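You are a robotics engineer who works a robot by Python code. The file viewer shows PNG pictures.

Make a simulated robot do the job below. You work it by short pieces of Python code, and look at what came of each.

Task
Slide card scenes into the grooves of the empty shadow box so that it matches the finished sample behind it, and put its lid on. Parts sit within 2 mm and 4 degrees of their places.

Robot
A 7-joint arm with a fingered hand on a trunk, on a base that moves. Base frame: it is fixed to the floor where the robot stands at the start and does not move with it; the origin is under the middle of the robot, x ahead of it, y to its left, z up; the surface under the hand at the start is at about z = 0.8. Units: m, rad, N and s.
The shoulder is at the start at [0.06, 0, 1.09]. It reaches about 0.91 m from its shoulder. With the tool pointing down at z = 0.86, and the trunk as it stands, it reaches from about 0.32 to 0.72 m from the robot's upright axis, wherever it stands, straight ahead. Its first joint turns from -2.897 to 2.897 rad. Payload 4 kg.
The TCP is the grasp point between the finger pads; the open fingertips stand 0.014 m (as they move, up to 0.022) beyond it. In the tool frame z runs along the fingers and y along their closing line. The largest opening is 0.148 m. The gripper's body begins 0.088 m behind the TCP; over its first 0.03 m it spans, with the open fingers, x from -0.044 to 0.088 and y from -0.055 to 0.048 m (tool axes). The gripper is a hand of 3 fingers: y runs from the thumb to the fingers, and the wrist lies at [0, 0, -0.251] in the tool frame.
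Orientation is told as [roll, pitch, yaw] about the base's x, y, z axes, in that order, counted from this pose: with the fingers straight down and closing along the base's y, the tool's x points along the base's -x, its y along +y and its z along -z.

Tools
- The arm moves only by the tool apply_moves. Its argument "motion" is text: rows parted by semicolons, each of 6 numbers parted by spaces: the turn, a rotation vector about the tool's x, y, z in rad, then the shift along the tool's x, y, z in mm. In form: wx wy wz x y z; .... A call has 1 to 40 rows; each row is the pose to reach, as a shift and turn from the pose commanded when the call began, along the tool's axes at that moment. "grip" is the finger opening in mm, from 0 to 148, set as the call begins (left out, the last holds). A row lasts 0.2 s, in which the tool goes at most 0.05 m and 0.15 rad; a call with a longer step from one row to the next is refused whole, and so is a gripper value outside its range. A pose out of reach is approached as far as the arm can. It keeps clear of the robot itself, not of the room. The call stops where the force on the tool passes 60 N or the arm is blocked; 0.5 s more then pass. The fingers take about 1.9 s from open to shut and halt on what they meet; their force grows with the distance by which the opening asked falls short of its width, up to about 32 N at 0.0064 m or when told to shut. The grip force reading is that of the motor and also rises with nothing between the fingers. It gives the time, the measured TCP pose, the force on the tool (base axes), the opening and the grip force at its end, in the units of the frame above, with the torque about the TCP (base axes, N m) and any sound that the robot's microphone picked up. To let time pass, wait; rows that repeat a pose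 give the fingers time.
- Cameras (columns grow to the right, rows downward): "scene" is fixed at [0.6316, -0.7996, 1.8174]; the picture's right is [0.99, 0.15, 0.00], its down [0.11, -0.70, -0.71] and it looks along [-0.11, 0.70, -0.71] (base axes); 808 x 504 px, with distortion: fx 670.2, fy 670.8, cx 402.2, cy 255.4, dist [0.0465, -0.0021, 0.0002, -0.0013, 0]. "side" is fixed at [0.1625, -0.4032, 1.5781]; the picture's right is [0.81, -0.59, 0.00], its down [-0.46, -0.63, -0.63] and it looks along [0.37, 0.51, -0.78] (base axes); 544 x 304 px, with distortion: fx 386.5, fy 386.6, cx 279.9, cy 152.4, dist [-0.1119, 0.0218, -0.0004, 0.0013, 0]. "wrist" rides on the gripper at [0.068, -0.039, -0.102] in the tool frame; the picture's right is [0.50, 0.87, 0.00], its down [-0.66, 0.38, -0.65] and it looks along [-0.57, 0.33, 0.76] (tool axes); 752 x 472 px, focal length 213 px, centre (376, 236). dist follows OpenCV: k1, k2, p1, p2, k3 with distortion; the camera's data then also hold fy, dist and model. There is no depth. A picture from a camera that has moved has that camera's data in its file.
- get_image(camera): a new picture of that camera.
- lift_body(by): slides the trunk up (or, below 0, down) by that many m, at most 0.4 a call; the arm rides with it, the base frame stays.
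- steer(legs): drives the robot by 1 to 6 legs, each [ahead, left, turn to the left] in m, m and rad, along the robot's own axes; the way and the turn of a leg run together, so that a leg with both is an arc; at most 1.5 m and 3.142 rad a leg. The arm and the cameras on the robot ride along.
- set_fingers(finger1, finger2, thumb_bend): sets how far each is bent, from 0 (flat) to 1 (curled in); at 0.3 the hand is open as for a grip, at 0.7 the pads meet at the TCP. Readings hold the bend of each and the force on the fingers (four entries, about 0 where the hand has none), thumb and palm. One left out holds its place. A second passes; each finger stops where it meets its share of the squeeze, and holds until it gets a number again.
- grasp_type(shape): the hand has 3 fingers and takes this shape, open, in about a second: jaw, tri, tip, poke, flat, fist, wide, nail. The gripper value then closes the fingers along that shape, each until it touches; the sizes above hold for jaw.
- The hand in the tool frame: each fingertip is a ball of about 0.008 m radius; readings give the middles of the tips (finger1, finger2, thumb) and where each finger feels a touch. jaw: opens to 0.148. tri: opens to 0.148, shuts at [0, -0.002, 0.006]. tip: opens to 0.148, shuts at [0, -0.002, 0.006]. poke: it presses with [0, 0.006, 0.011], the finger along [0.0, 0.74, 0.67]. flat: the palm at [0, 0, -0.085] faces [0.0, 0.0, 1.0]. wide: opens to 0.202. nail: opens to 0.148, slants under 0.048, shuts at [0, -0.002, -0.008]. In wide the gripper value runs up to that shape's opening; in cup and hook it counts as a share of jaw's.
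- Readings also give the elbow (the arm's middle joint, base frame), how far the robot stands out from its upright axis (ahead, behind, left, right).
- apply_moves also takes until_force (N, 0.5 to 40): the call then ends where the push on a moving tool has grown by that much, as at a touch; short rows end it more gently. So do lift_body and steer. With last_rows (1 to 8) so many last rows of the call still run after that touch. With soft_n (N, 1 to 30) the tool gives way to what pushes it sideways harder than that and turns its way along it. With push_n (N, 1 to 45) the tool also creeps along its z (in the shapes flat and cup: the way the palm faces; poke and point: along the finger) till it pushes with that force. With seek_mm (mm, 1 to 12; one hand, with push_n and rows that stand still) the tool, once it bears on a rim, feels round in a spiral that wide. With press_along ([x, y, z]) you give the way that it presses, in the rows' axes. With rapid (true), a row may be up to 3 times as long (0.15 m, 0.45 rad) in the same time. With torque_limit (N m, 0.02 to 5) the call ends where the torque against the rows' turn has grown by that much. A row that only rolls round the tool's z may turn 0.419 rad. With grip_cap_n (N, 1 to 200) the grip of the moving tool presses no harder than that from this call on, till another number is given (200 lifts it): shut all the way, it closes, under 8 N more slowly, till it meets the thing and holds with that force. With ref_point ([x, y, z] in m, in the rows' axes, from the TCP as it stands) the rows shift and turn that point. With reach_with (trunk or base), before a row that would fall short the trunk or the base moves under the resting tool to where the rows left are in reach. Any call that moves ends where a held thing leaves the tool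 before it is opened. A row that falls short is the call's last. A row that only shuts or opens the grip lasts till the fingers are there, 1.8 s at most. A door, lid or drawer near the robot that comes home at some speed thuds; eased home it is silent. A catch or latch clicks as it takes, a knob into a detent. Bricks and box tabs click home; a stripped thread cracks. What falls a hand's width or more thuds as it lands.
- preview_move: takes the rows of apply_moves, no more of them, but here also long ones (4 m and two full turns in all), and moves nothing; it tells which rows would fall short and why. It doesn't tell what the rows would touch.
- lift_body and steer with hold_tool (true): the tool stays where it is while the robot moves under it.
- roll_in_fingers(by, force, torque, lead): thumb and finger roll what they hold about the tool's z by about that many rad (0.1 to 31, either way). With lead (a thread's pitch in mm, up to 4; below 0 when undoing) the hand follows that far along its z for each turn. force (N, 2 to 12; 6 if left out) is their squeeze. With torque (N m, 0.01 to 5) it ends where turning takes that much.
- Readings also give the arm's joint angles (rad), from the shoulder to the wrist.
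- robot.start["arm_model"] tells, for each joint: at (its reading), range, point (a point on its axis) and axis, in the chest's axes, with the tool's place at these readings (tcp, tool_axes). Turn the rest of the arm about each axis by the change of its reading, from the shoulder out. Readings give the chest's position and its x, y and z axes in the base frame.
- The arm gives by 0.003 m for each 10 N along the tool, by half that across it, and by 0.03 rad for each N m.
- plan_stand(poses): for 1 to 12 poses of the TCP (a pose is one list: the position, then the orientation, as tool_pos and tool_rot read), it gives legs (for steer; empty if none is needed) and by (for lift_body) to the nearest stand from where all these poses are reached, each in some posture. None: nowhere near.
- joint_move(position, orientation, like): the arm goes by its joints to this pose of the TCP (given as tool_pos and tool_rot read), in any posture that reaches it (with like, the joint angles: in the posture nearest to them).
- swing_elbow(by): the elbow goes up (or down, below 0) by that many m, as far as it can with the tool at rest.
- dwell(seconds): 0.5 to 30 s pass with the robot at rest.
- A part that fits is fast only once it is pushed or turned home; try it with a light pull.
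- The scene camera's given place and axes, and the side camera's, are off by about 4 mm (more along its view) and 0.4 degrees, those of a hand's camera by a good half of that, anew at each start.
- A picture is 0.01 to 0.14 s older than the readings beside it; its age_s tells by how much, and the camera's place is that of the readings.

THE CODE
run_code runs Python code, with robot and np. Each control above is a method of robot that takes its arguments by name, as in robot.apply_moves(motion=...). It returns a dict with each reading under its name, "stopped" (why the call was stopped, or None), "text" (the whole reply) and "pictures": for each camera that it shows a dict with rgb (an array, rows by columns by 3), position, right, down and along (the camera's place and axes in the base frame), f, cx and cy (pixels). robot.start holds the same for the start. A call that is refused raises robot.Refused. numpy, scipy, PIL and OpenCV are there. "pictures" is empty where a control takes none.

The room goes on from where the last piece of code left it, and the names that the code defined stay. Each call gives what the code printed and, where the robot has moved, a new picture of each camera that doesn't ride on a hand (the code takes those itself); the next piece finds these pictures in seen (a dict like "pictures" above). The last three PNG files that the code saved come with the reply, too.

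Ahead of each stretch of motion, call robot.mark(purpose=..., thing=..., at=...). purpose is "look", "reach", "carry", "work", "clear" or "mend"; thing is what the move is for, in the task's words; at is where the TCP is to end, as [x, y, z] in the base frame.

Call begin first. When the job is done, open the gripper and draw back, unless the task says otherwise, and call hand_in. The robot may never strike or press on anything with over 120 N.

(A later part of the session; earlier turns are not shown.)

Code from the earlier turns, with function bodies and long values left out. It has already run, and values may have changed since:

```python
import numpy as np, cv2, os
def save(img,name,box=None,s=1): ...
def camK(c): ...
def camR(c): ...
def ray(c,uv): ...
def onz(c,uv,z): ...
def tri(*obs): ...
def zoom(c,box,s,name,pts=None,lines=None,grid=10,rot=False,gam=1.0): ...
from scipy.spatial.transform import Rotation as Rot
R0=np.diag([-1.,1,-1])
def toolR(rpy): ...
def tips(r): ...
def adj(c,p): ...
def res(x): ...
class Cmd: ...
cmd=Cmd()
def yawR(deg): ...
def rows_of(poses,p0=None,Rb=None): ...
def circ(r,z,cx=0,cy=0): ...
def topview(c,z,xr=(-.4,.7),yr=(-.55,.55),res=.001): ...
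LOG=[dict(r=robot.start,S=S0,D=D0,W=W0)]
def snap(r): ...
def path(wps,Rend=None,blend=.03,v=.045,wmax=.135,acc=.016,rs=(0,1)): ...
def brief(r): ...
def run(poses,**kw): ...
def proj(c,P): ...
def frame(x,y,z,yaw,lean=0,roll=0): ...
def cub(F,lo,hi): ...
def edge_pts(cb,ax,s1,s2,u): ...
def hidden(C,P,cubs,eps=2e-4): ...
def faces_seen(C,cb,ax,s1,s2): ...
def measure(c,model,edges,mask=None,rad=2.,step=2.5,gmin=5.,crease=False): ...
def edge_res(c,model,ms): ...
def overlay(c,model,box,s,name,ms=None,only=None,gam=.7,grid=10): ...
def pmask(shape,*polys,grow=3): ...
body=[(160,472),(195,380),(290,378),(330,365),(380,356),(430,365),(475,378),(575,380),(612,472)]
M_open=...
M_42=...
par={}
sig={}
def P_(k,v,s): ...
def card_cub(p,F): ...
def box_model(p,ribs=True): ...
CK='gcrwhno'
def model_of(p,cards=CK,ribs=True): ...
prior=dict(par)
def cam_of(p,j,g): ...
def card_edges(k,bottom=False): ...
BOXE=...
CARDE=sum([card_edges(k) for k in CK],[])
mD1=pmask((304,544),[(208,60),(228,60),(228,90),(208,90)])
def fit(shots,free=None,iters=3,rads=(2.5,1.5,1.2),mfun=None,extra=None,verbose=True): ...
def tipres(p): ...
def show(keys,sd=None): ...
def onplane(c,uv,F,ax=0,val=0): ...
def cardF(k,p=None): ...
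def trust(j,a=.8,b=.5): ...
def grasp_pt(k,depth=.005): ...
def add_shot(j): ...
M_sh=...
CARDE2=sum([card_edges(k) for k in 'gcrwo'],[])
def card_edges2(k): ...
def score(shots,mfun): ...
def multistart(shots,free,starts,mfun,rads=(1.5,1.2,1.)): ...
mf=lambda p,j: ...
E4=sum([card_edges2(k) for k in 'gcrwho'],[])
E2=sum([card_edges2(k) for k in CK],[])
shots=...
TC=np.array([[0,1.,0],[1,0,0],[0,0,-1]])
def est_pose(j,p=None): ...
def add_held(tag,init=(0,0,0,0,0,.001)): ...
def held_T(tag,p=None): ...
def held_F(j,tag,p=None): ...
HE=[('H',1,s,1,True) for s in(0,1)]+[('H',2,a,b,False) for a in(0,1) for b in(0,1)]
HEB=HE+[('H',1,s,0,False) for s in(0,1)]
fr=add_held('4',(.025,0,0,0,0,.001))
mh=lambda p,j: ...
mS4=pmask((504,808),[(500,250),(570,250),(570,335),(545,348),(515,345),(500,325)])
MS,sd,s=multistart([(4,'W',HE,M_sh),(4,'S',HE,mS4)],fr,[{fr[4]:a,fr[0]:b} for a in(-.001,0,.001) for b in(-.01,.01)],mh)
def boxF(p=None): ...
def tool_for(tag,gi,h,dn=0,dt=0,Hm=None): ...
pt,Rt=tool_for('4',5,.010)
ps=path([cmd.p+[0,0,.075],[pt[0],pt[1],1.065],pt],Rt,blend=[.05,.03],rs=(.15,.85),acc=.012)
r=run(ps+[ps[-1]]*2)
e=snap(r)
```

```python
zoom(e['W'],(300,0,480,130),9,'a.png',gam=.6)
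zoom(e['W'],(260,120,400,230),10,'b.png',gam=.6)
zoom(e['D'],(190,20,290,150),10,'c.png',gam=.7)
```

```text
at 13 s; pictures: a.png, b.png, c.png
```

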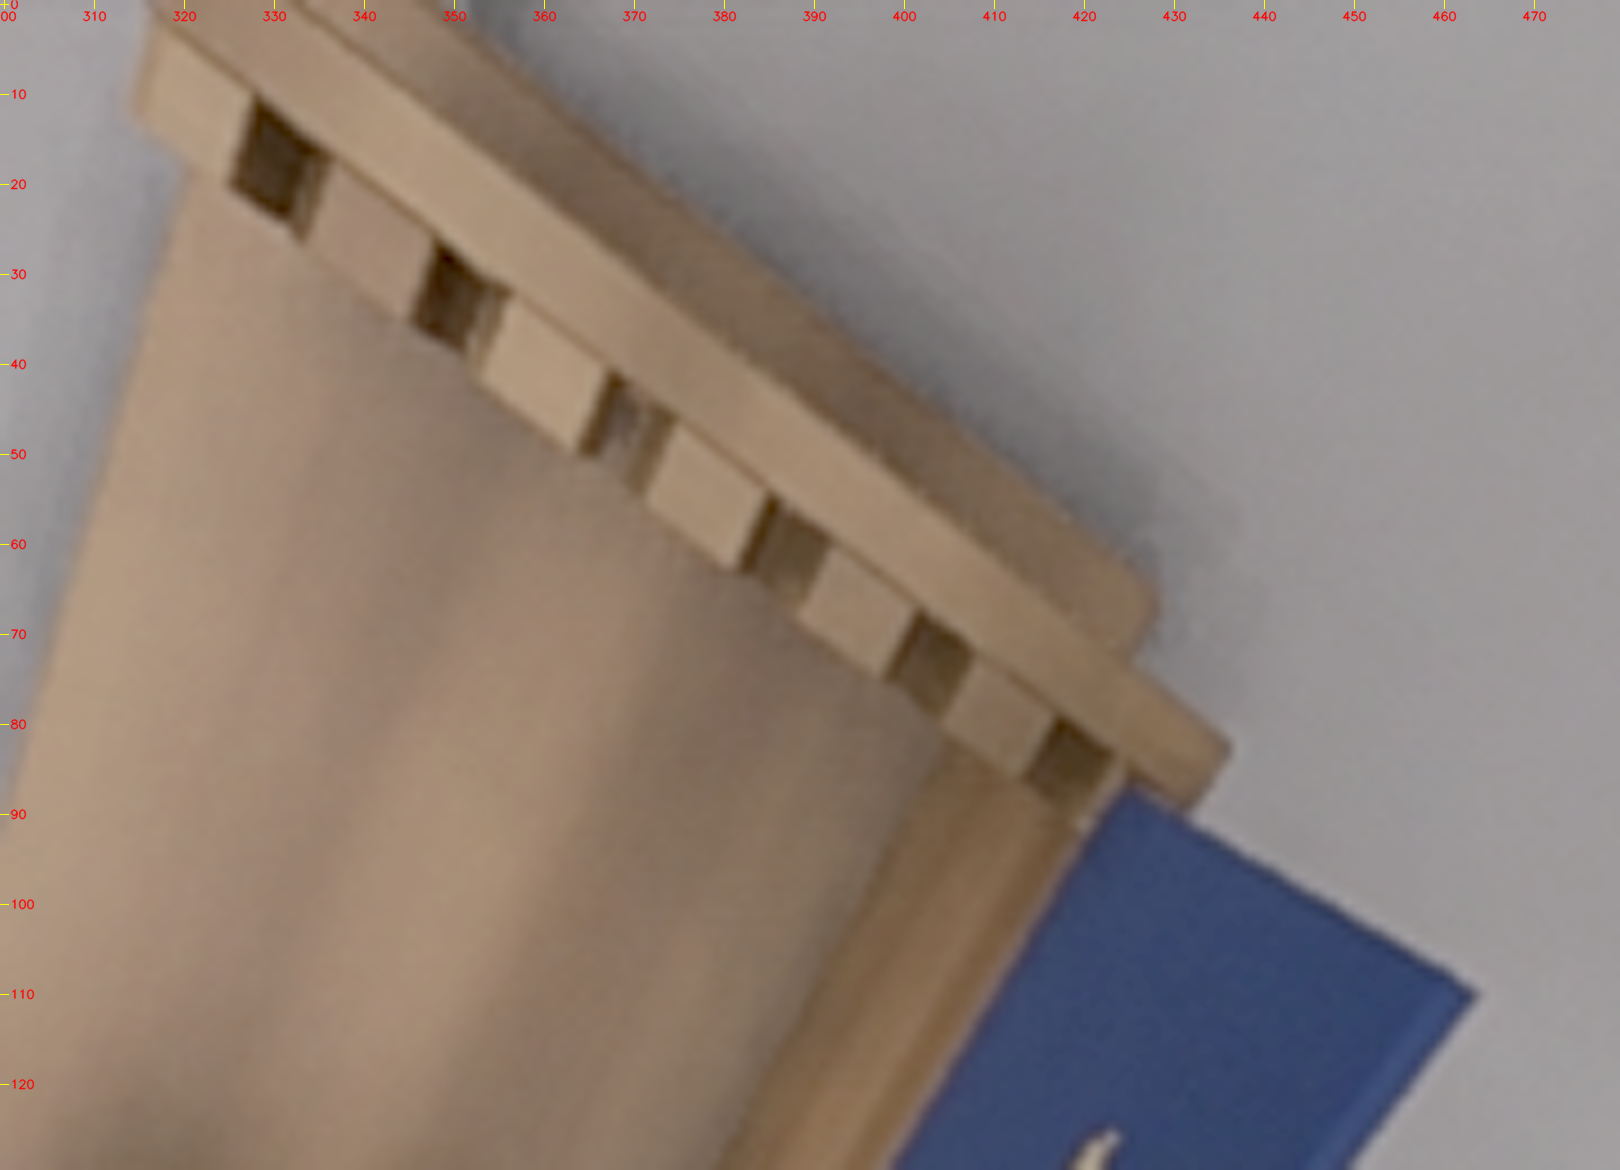

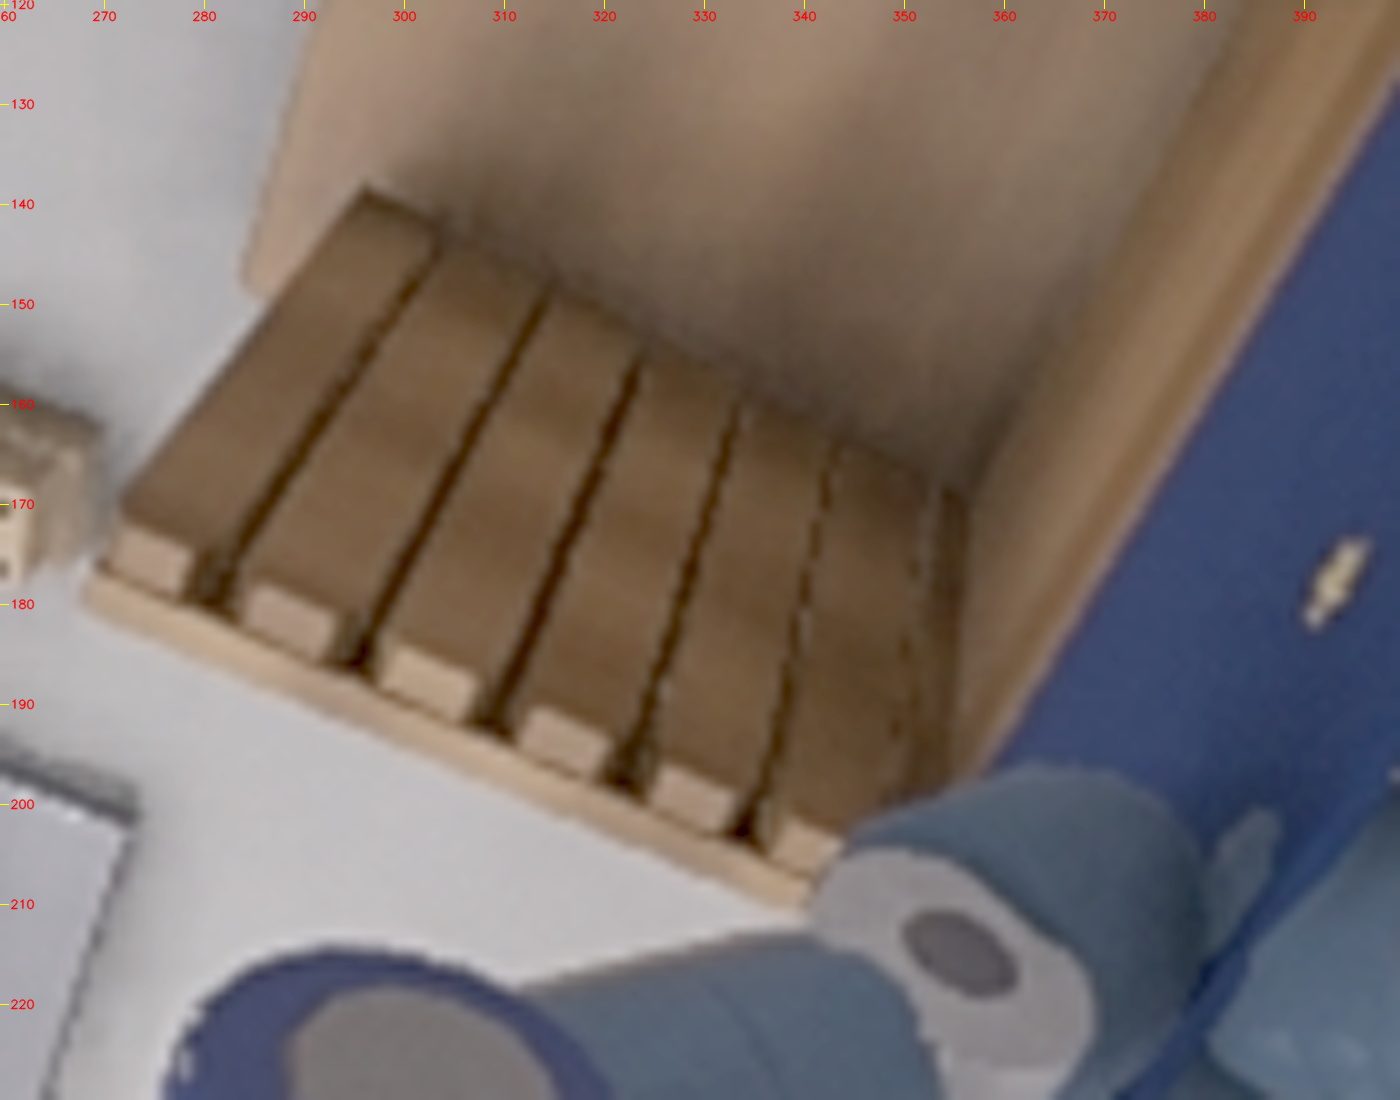

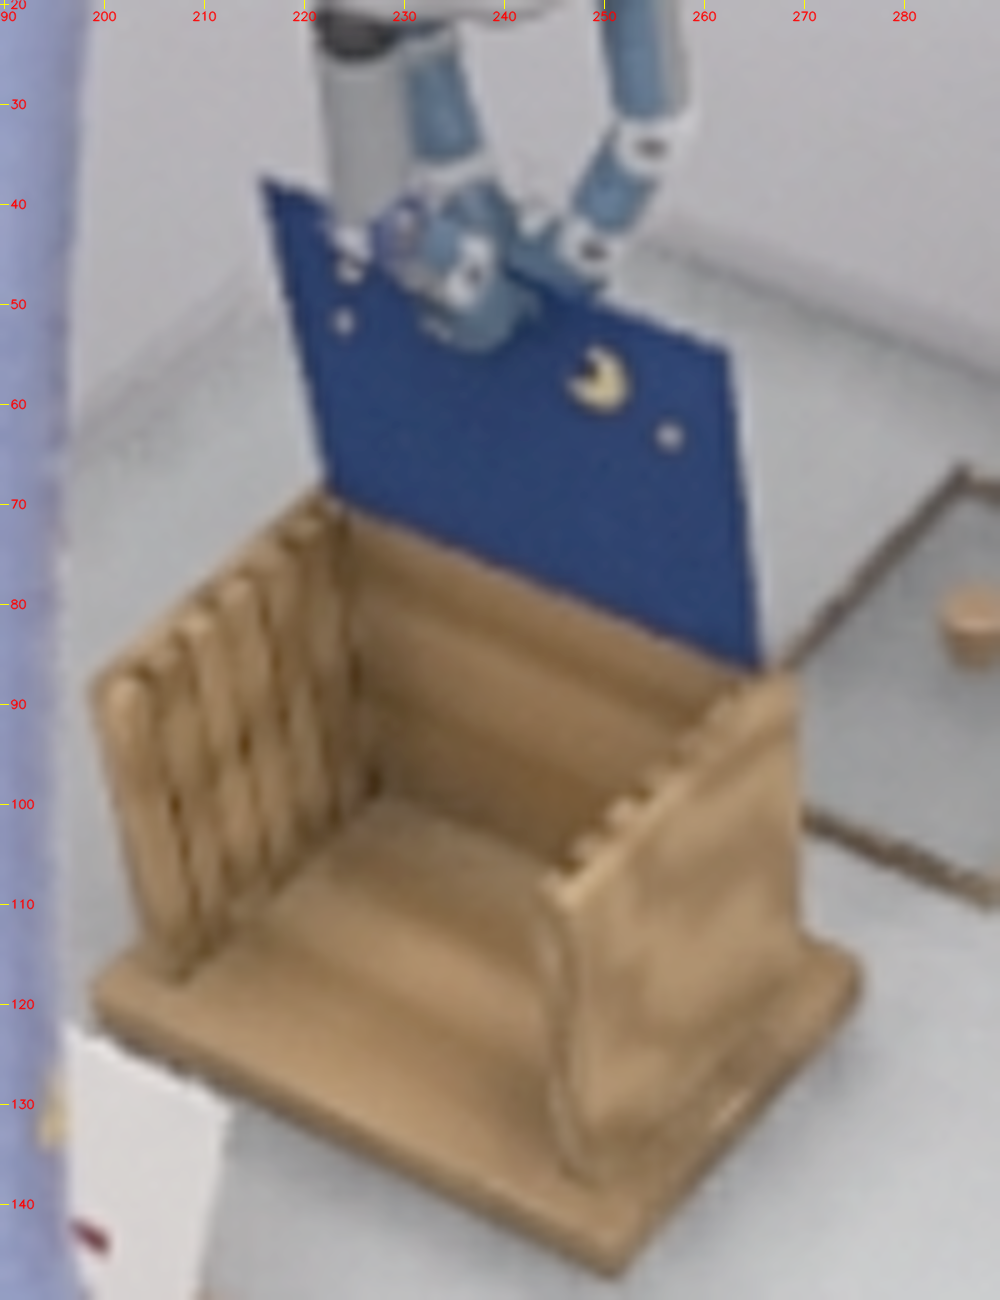

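```python
P_('gw',.006,.001); prior['gw']=.006; P_('g0',-.0372,.002); prior['g0']=-.0372; P_('rz',.0005,.001); prior['rz']=.0005
def box_model(p,ribs=True):
    F=frame(p['bx'],p['by'],p['bz'],p['byaw']); W,D,h,t=p['bW']/2,p['bD']/2,p['bh'],p['bt']; m={}
    m['Bl']=cub(F,[-D,W-t,-h],[D,W,0]); m['Br']=cub(F,[-D,-W,-h],[D,-W+t,0]); m['Bb']=cub(F,[D-p['bb'],-W+t,-h],[D,W-t,0])
    m['Bp']=cub(F,[-p['pF'],-p['pW']/2,-h-p['pt']],[p['pB'],p['pW']/2,-h])
    if ribs:
        g=p['g0']+p['gp']*np.arange(6); a=np.r_[-D,g+p['gw']/2]; b=np.r_[g-p['gw']/2,D-p['bb']]
        for i in range(7):
            m['Rl%d'%i]=cub(F,[a[i],W-t-p['rd'],-.002],[b[i],W-t,-p['rz']]); m['Rr%d'%i]=cub(F,[a[i],-W+t,-.002],[b[i],-W+t+p['rd'],-p['rz']])
    return m
c=cam_of(par,5,'W')
for uv in ((328,10),(336.5,16.5),(325,20),(333.5,26.5),(417.3,78.7),(424,84),(413,86),(419.5,91),(436.5,82.5),(314,12),(267.5,179.5),(279,175.3),(284.7,178),(333.8,200),(338.3,201.5)): print(uv,onplane(c,uv,boxF(),2,0)*1000)
fr=add_held('5',(-.05,0,0,0.0005,0,-.001))
def mh(p,j):
    m=box_model(p); m['H']=card_cub(p,held_F(j,str(j),p)); return m
overlay(c,mh(par,5),(250,0,480,300),5,'a.png')
overlay(cam_of(par,5,'S'),mh(par,5),(380,110,480,275),8,'b.png')
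```

```text
(328, 10) [-39.0892  70.0026   0.    ]
(336.5, 16.5) [-33.0552  70.0161   0.    ]
(325, 20) [-39.1215  64.6069   0.    ]
(333.5, 26.5) [-32.9556  64.5388   0.    ]
(417.3, 78.7) [34.8981 69.9594  0.    ]
(424, 84) [41.6171 69.8805  0.    ]
(413, 86) [34.7793 64.4746  0.    ]
(419.5, 91) [41.3558 64.3956  0.    ]
(436.5, 82.5) [49.6518 75.5862  0.    ]
(314, 12) [-46.7695  64.5102   0.    ]
(267.5, 179.5) [-48.502  -74.3408   0.    ]
(279, 175.3) [-39.3749 -63.9595   0.    ]
(284.7, 178) [-33.6194 -64.1451   0.    ]
(333.8, 200) [ 20.3972 -64.3777   0.    ]
(338.3, 201.5) [ 25.5506 -63.7726   0.    ]
at 13 s; pictures: a.png, b.png
```

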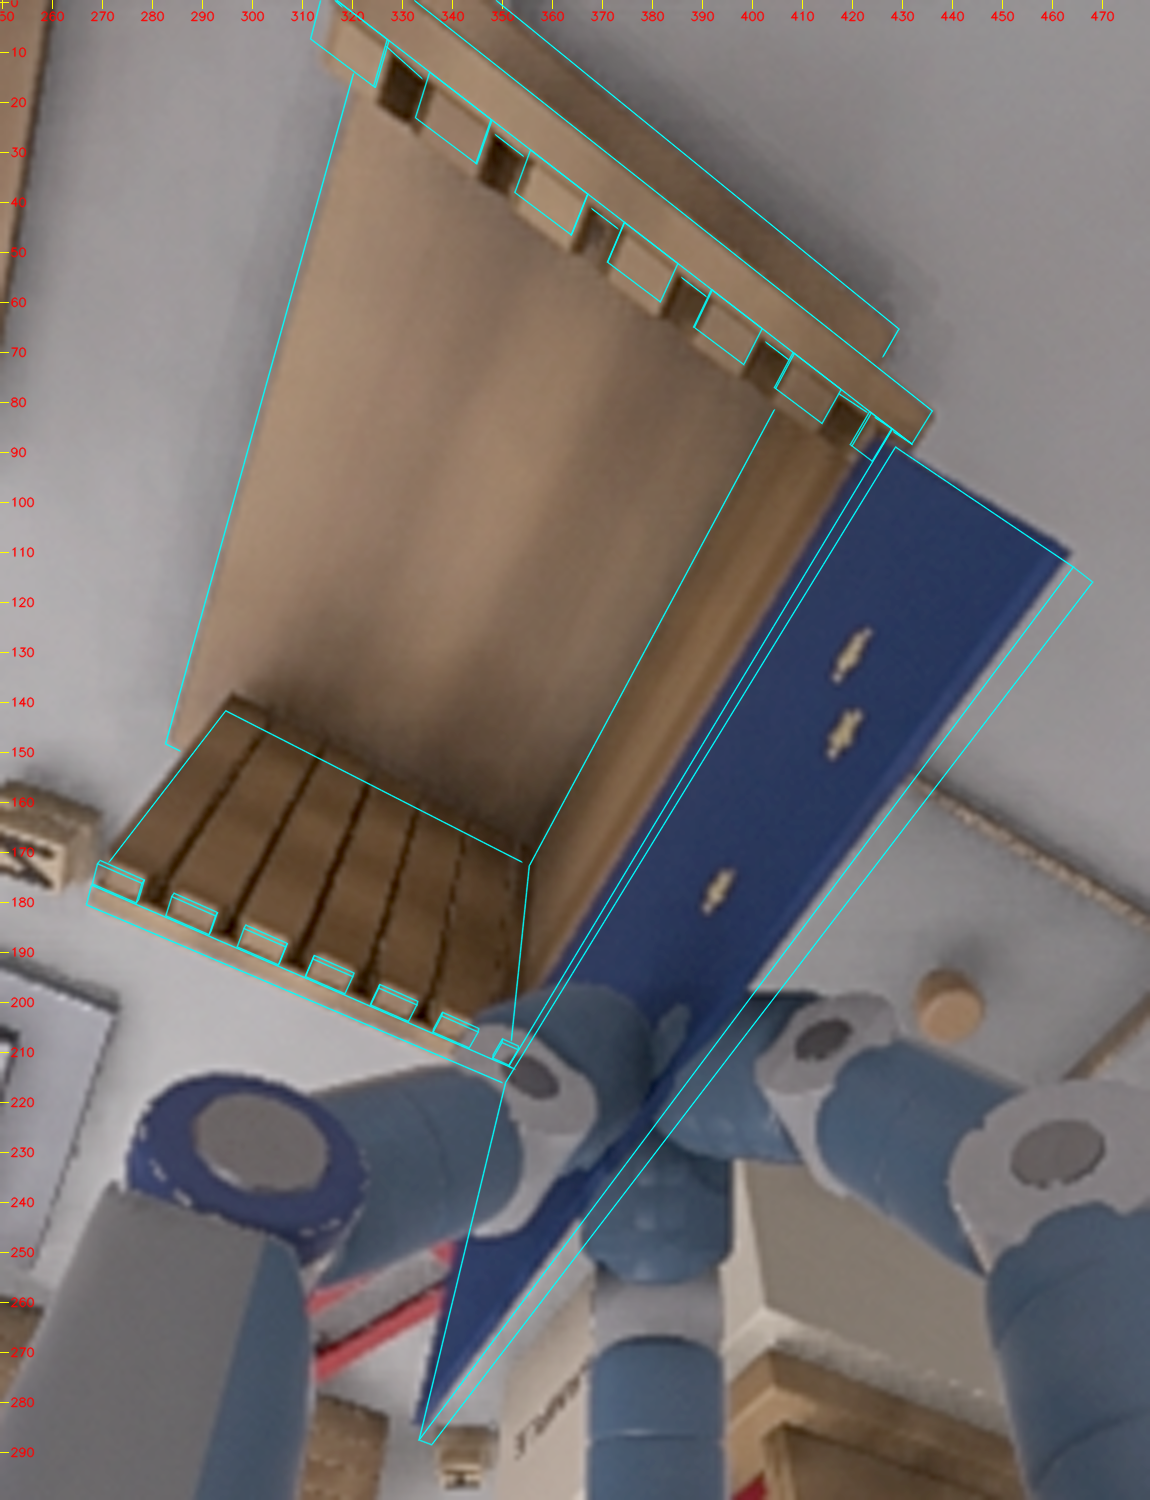

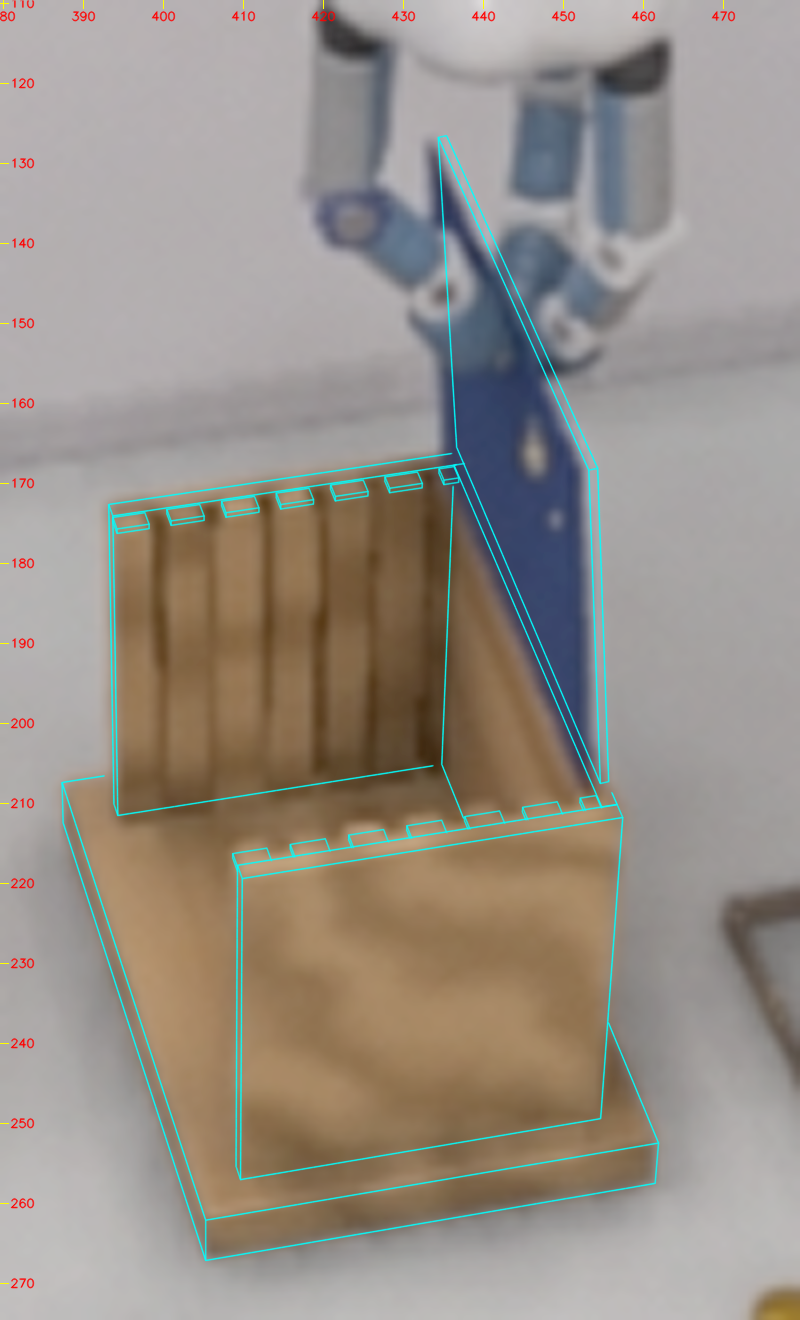

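```python
RIBE=[(s+str(i),1,a,1,True) for s in('Rl','Rr') for i in range(7) for a in(0,1) if not(i==6 and a==1)]+[('Rl%d'%i,0,0,1,True) for i in range(7)]+[('Rr%d'%i,0,1,1,True) for i in range(7)]
BOXW=[('Bp',ax,a,b,False) for ax in range(3) for a in(0,1) for b in(0,1)]+[('Bl',0,1,1,True),('Br',0,0,1,True),('Bl',1,1,1,True),('Br',1,0,1,True),('Bl',0,0,1,True),('Br',0,1,1,True)]+RIBE
Wf=lambda j:['W%d_%d'%(j,i) for i in range(6)]
par['rd']=.0057
MS,sd,s=multistart([(5,'W',BOXW,M_sh)],Wf(5),[{'W5_4':a,'W5_5':b} for a in(0,.001,.002) for b in(0,-.001,-.002)],mh,rads=(2.5,1.5,1.)); print(s); show(Wf(5))
mS5=pmask((504,808),[(418,110),(431,110),(432,134),(438,138),(444,148),(443,110),(466,110),(466,140),(456,157),(436,157),(430,150),(418,138)],grow=1)
mD5=pmask((304,544),[(222,0),(259,0),(259,35),(250,50),(238,55),(222,47)],grow=1)
hs=[(5,'W',HEB,M_sh),(5,'S',HEB,mS5),(5,'D',HEB,mD5)]
par['H5_4']=-.001; par['H5_0']=-.04
MS,sd,s=multistart(hs,fr,[{fr[4]:a,fr[5]:b,fr[0]:c_} for a in(-.001,0,.001) for b in(-.001,.001) for c_ in(-.01,.01)],mh,rads=(2.5,1.5,1.)); print(s); show(fr,sd)
def mall(p,j):
    if j<=4: return model_of(p,ribs=False)
    return mh(p,j)
shots5=shots+[(5,'W',BOXW+HEB,M_sh),(5,'S',BOXE+HEB,mS5),(5,'D',BOXE+HEB,mD5)]
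MS,sd=fit(shots5,extra=tipres,rads=(1.2,1.,1.),mfun=mall)
show([k for k in par if k[0] in 'bpHSD' or k in('cw','ch','ct','cz','rd','rz','g0','gp','gw','W0','W1','W2','W3','W4','W5','tz') or k.startswith('W5_')],sd)
def rel(j,tag=None):
    o,R=held_F(j,tag or str(j)); bo,bR=boxF(); P=np.array([[0,.07,-par['ch']],[0,-.07,-par['ch']],[0,0,0]])@R.T+o
    Q=(P-bo)@bR*1000; print('in box frame, mm: lower left',Q[0].round(2),'lower right',Q[1].round(2),'top mid',Q[2].round(2),'yaw,lean,roll',Rot.from_matrix(bR.T@R).as_euler('ZYX'),'grooves',((par['g0']+par['gp']*np.arange(6))*1000).round(1))
rel(5)
overlay(cam_of(par,5,'W'),mh(par,5),(250,0,480,300),5,'a.png')
overlay(cam_of(par,5,'S'),mh(par,5),(380,110,480,275),8,'b.png')
overlay(cam_of(par,5,'D'),mh(par,5),(190,20,290,150),9,'c.png')
```

```text
86.85696624131856
W5_0 -0.0021; W5_1 0.0000; W5_2 0.0019; W5_3 -0.0008; W5_4 0.0008; W5_5 0.0015
101.72624497159909
H5_0 -0.0283±0.0013; H5_1 -0.0143±0.0022; H5_2 0.0053±0.0012; H5_3 0.0014±0.0001; H5_4 -0.0011±0.0001; H5_5 0.0036±0.0003
0 S 410 median px 0.14
2 S 182 median px 0.09
1 D 448 median px 0.13
0 W 678 median px 0.06
1 W 372 median px 0.05
2 W 705 median px 0.04
3 W 542 median px 0.03
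4 W 529 median px 0.04
5 W 486 median px 0.06
5 S 220 median px 0.07
5 D 179 median px 0.09
cw 0.1390±0.0003; ch 0.1025±0.0007; ct 0.0021±0.0000; bx 0.5063±0.0006; by 0.2652±0.0007; byaw 0.3799±0.0016; cz 0.9092±0.0010; bz 0.9239±0.0011; bh 0.1061±0.0003; bW 0.1519±0.0003; bD 0.0976±0.0002; bt 0.0053±0.0001; rd 0.0062±0.0001; bb 0.0040±0.0010; pW 0.1762±0.0004; pF 0.0613±0.0002; pB 0.0610±0.0002; pt 0.0151±0.0003; g0 -0.0377±0.0001; gp 0.0150±0.0000; gw 0.0064±0.0001; S0 0.0063±0.0010; S1 0.0023±0.0013; S2 -0.0023±0.0013; S3 -0.0057±0.0015; S4 -0.0034±0.0014; S5 0.0057±0.0020; D0 -0.0047±0.0017; D1 -0.0038±0.0013; D2 0.0009±0.0013; D3 -0.0011±0.0012; D4 0.0048±0.0015; D5 0.0052±0.0015; W0 -0.0006±0.0011; W1 0.0006±0.0012; W2 0.0012±0.0013; W3 -0.0013±0.0004; W4 -0.0016±0.0006; W5 -0.0004±0.0008; tz 0.0050±0.0009; H4_0 0.0250±0.0400; H4_1 0.0000±0.0400; H4_2 0.0000±0.0400; H4_3 0.0000±0.0030; H4_4 0.0000±0.0030; H4_5 0.0010±0.0030; W5_0 0.0007±0.0014; W5_1 -0.0002±0.0013; W5_2 0.0016±0.0012; W5_3 -0.0005±0.0005; W5_4 0.0001±0.0006; W5_5 0.0009±0.0004; rz 0.0011±0.0002; H5_0 -0.0371±0.0024; H5_1 -0.0128±0.0024; H5_2 0.0036±0.0019; H5_3 0.0014±0.0004; H5_4 -0.0018±0.0004; H5_5 0.0017±0.0010
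in box frame, mm: lower left [42.37 69.61  1.55] lower right [ 41.57 -70.38   3.37] top mid [ 34.85   0.99 104.7 ] yaw,lean,roll [-0.0048 -0.0695 -0.013 ] grooves [-37.7 -22.7  -7.8   7.2  22.1  37.1]
at 13 s; pictures: a.png, b.png, c.png
```

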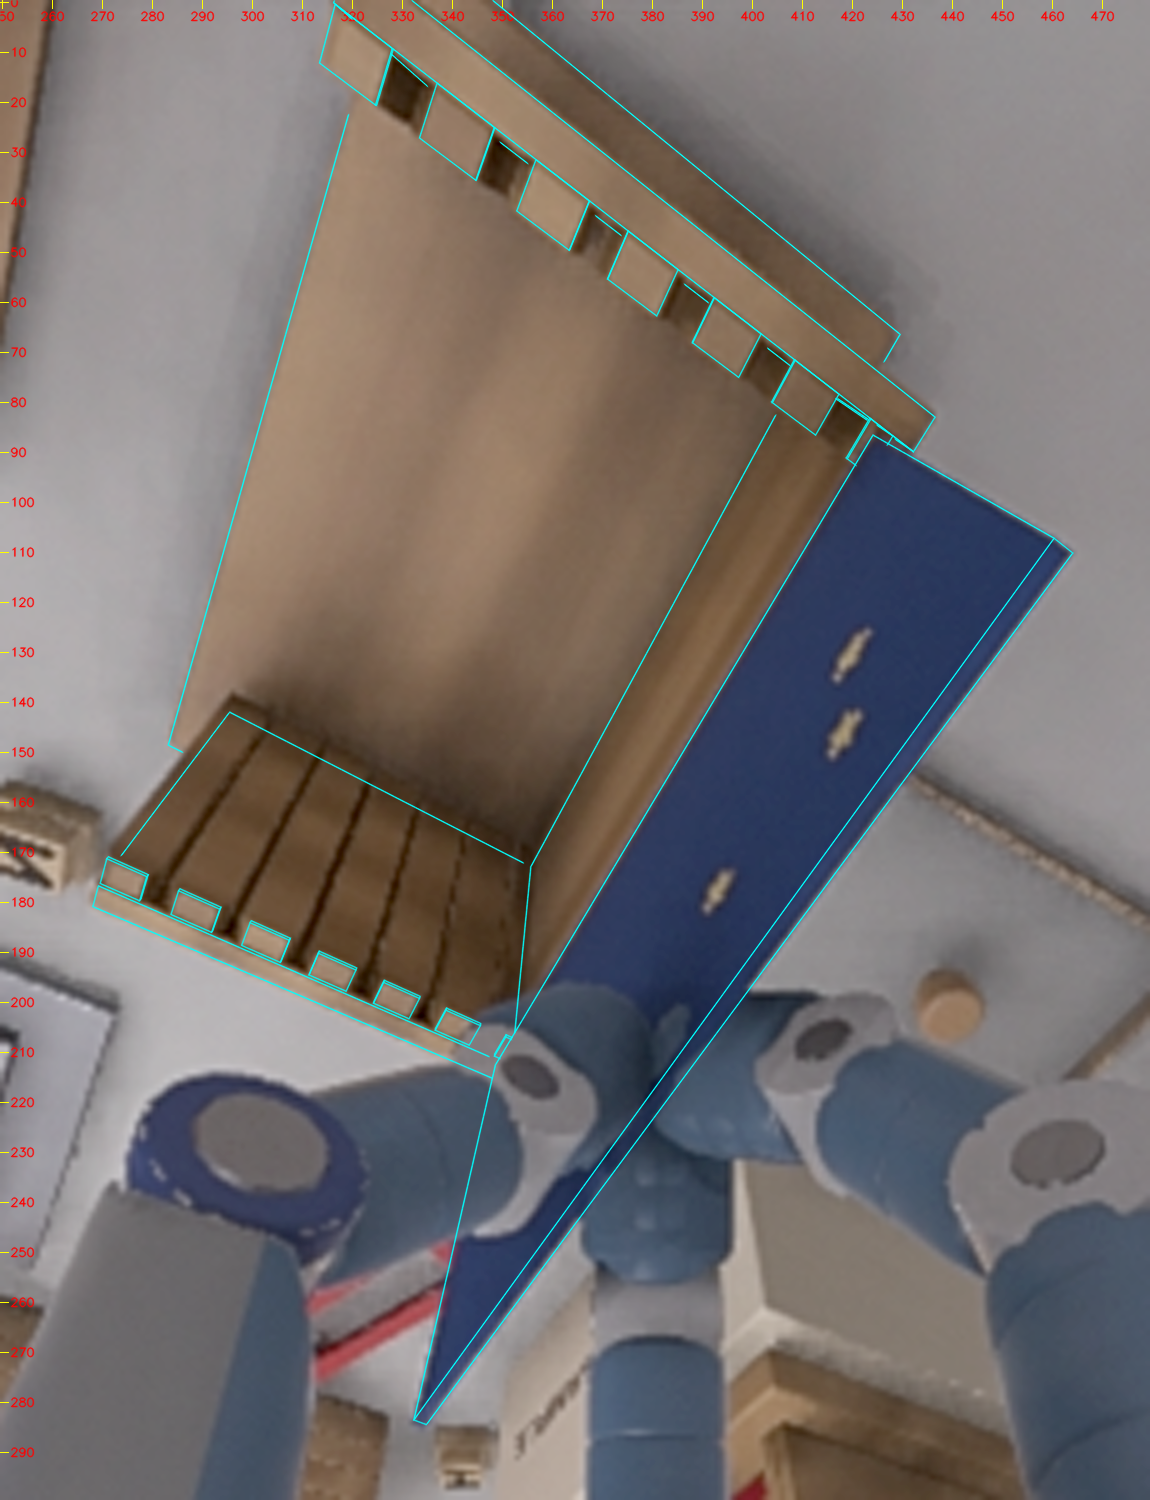

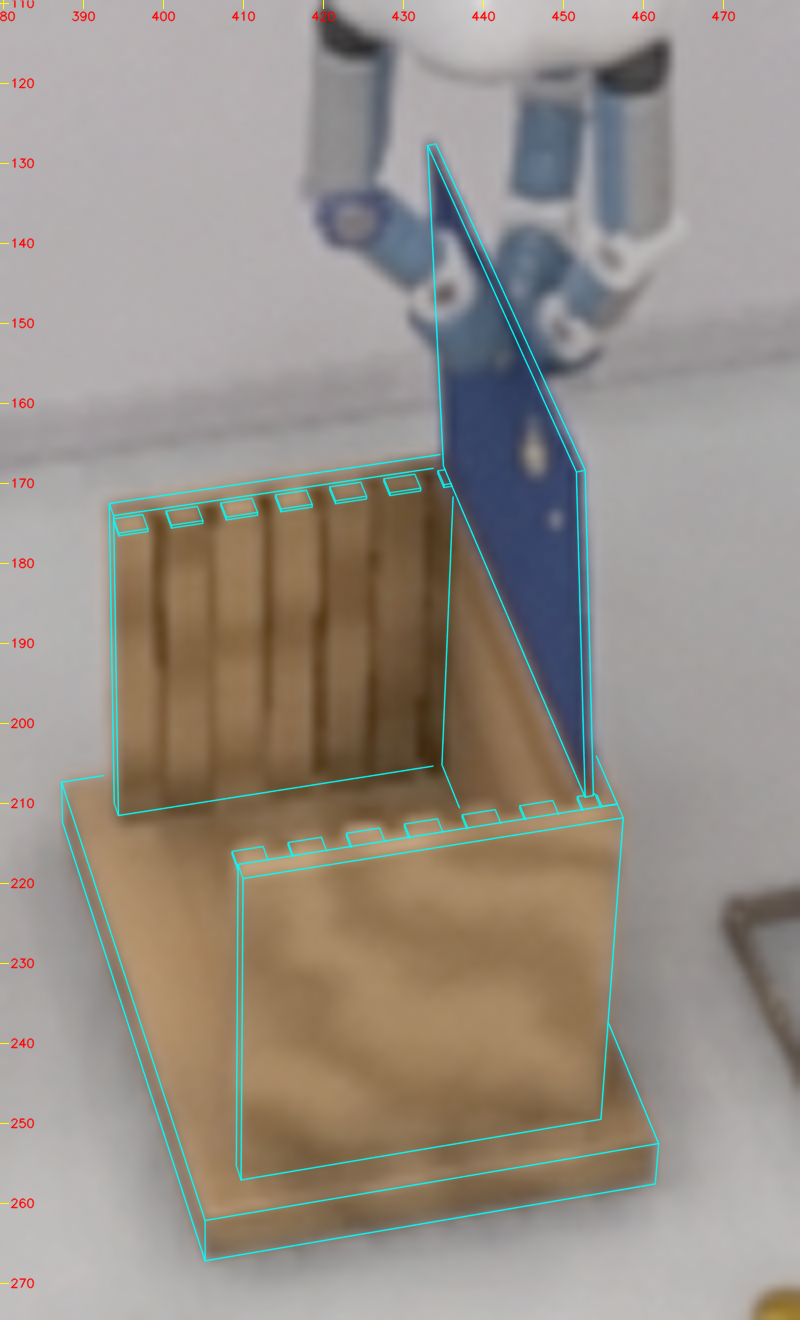

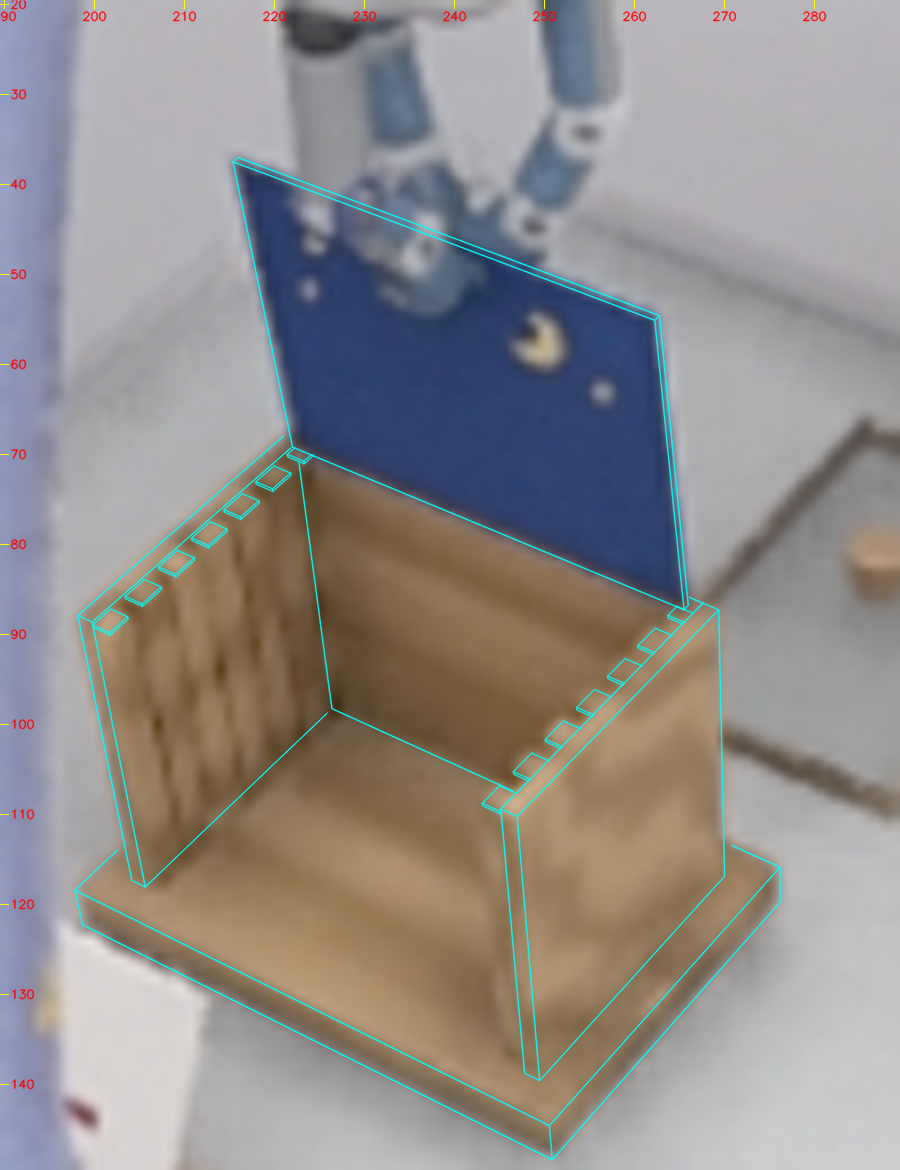

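```python
def tool_for(tag,gi,h,dn=0,dt=0,Hm=None):
    o,R=boxF(); oc=o+R@[par['g0']+gi*par['gp']+dn,dt,h+par['ch']]; ho,hR=Hm or held_T(tag); Rt=R@hR.T
    return oc-Rt@ho,Rt
trust(5,.6,.5)
pt,Rt=tool_for('5',5,.0025); print(pt,Rot.from_matrix(Rt@R0).as_euler('xyz'))
robot.mark(purpose='carry',thing='blue night-sky card',at=[float(v) for v in pt])
ps=path([pt],Rt,v=.004,wmax=.03,acc=.004); print(len(ps))
r=run(ps+[ps[-1]]*2); brief(r)
def look_held(r,init,maskS=None,maskD=None,ribs=None,others=None,useD=True):
    e=snap(r); j=len(LOG)-1; add_shot(j); fr=add_held(str(j),init)
    MS,sd,s=multistart([(j,'W',BOXW,M_sh)],Wf(j),[{Wf(j)[4]:a,Wf(j)[3]:b} for a in(-.001,.001) for b in(-.001,.001)],mh,rads=(2.5,1.5,1.))
    return j,fr
def hand_mask(j,g,grow=1):
    c=cam_of(par,j,g); tp,R=est_pose(j); m=np.zeros(c['rgb'].shape[:2],np.uint8)
    for a in (-90,30,150):
        d=np.array([np.cos(np.radians(a)),np.sin(np.radians(a)),0])
        ch=[d*.009+[0,0,.005],d*.024+[0,0,-.008],d*.043+[0,0,-.03],d*.04+[0,0,-.09]]
        for A,B in zip(ch[:-1],ch[1:]):
            for t in np.linspace(0,1,8):
                P=tp+R@(A+(B-A)*t); u=proj(c,P)[0]; rad=c['f']*.012/((P-c['position'])@c['along'])
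                cv2.circle(m,(int(round(u[0])),int(round(u[1]))),int(np.ceil(rad))+grow,1,-1)
    for z in (-.1,-.13):
        P=tp+R@[0,0,z]; u=proj(c,P)[0]; cv2.circle(m,(int(u[0]),int(u[1])),int(c['f']*.05/((P-c['position'])@c['along'])),1,-1)
    return m
def fit_held(j,useD=True,wide=False,boxE=None,mfun=None,cardE=None,eS=None):
    mfun=mfun or mh; fr=['H%d_%d'%(j,i) for i in range(6)]; boxE=boxE or BOXW; cardE=cardE or HEB
    hs=[(j,'W',cardE,M_sh),(j,'S',cardE,hand_mask(j,'S'))]+([(j,'D',cardE,hand_mask(j,'D'))] if useD else [])
    st=[{fr[4]:a,fr[5]:b,fr[0]:c_} for a in(-.001,0,.001) for b in(-.001,.001) for c_ in((-.03,0,.03) if wide else (-.01,.01))]
    multistart(hs,fr,st,mfun,rads=(2.5,1.5,1.))
    MS,sd=fit([(j,'W',boxE+cardE,M_sh)]+hs[1:],free=fr+Wf(j),rads=(1.2,1.),iters=2,mfun=mfun); show(fr+Wf(j),sd); rel(j)
    p,R=est_pose(j); print('est-cmd mm',(p-cmd.p)*1000,'rot',Rot.from_matrix(R@cmd.R.T).as_rotvec())
j,fr=look_held(r,[par['H5_%d'%i] for i in range(6)]); fit_held(j)
overlay(cam_of(par,j,'W'),mh(par,j),(250,0,480,300),5,'a.png')
zoom(LOG[j]['W'],(380,50,470,130),14,'b.png',gam=.55)
overlay(cam_of(par,j,'S'),mh(par,j),(380,110,480,275),8,'c.png')
```

```text
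[0.5429 0.2783 1.0305] [-0.0371  0.0129 -1.1875]
4
{'stopped': None, 't': 14.3, 'tool_pos': [0.5442, 0.2772, 1.0323], 'tool_rot': [-0.035, 0.013, -1.186], 'ft_force': [0.0, 0.1, -0.3], 'moment': [-0.02, -0.03, -0.02], 'grip_width': 0.0012, 'finger_force': 11.8, 'finger forces': [0.0, 12.8, 0.0, 0.1, 12.2, 0.1], 'fingertips': [[0.0056, 0.0048, 0.0047], [-0.0054, 0.0049, 0.0045], [0.0, -0.0082, 0.0061]], 'joint angles': [-0.293, 0.562, 0.009, 1.349, 0.024, 1.257, 0.414]}
cmd [0.5429 0.2783 1.0305] [-0.0371  0.0129 -1.1875] err mm [ 1.254  -1.1408  1.7581]
6 W 492 median px 0.06
6 S 57 median px 0.12
6 D 59 median px 0.09
H6_0 -0.0382±0.0012; H6_1 -0.0124±0.0021; H6_2 0.0064±0.0011; H6_3 0.0015±0.0001; H6_4 -0.0014±0.0001; H6_5 0.0025±0.0003; W6_0 0.0012±0.0010; W6_1 -0.0007±0.0010; W6_2 0.0009±0.0007; W6_3 -0.0004±0.0001; W6_4 -0.0000±0.0001; W6_5 0.0001±0.0001
in box frame, mm: lower left [38.27 68.85  3.62] lower right [ 38.21 -71.15   3.43] top mid [ 37.8   -1.28 106.01] yaw,lean,roll [-0.0005 -0.0043  0.0013] grooves [-37.7 -22.7  -7.8   7.2  22.1  37.1]
est-cmd mm [ 0.8652 -1.1746  1.851 ] rot [ 0.0022 -0.0026  0.0024]
at 14 s; pictures: scene, side, a.png, b.png, c.png
```

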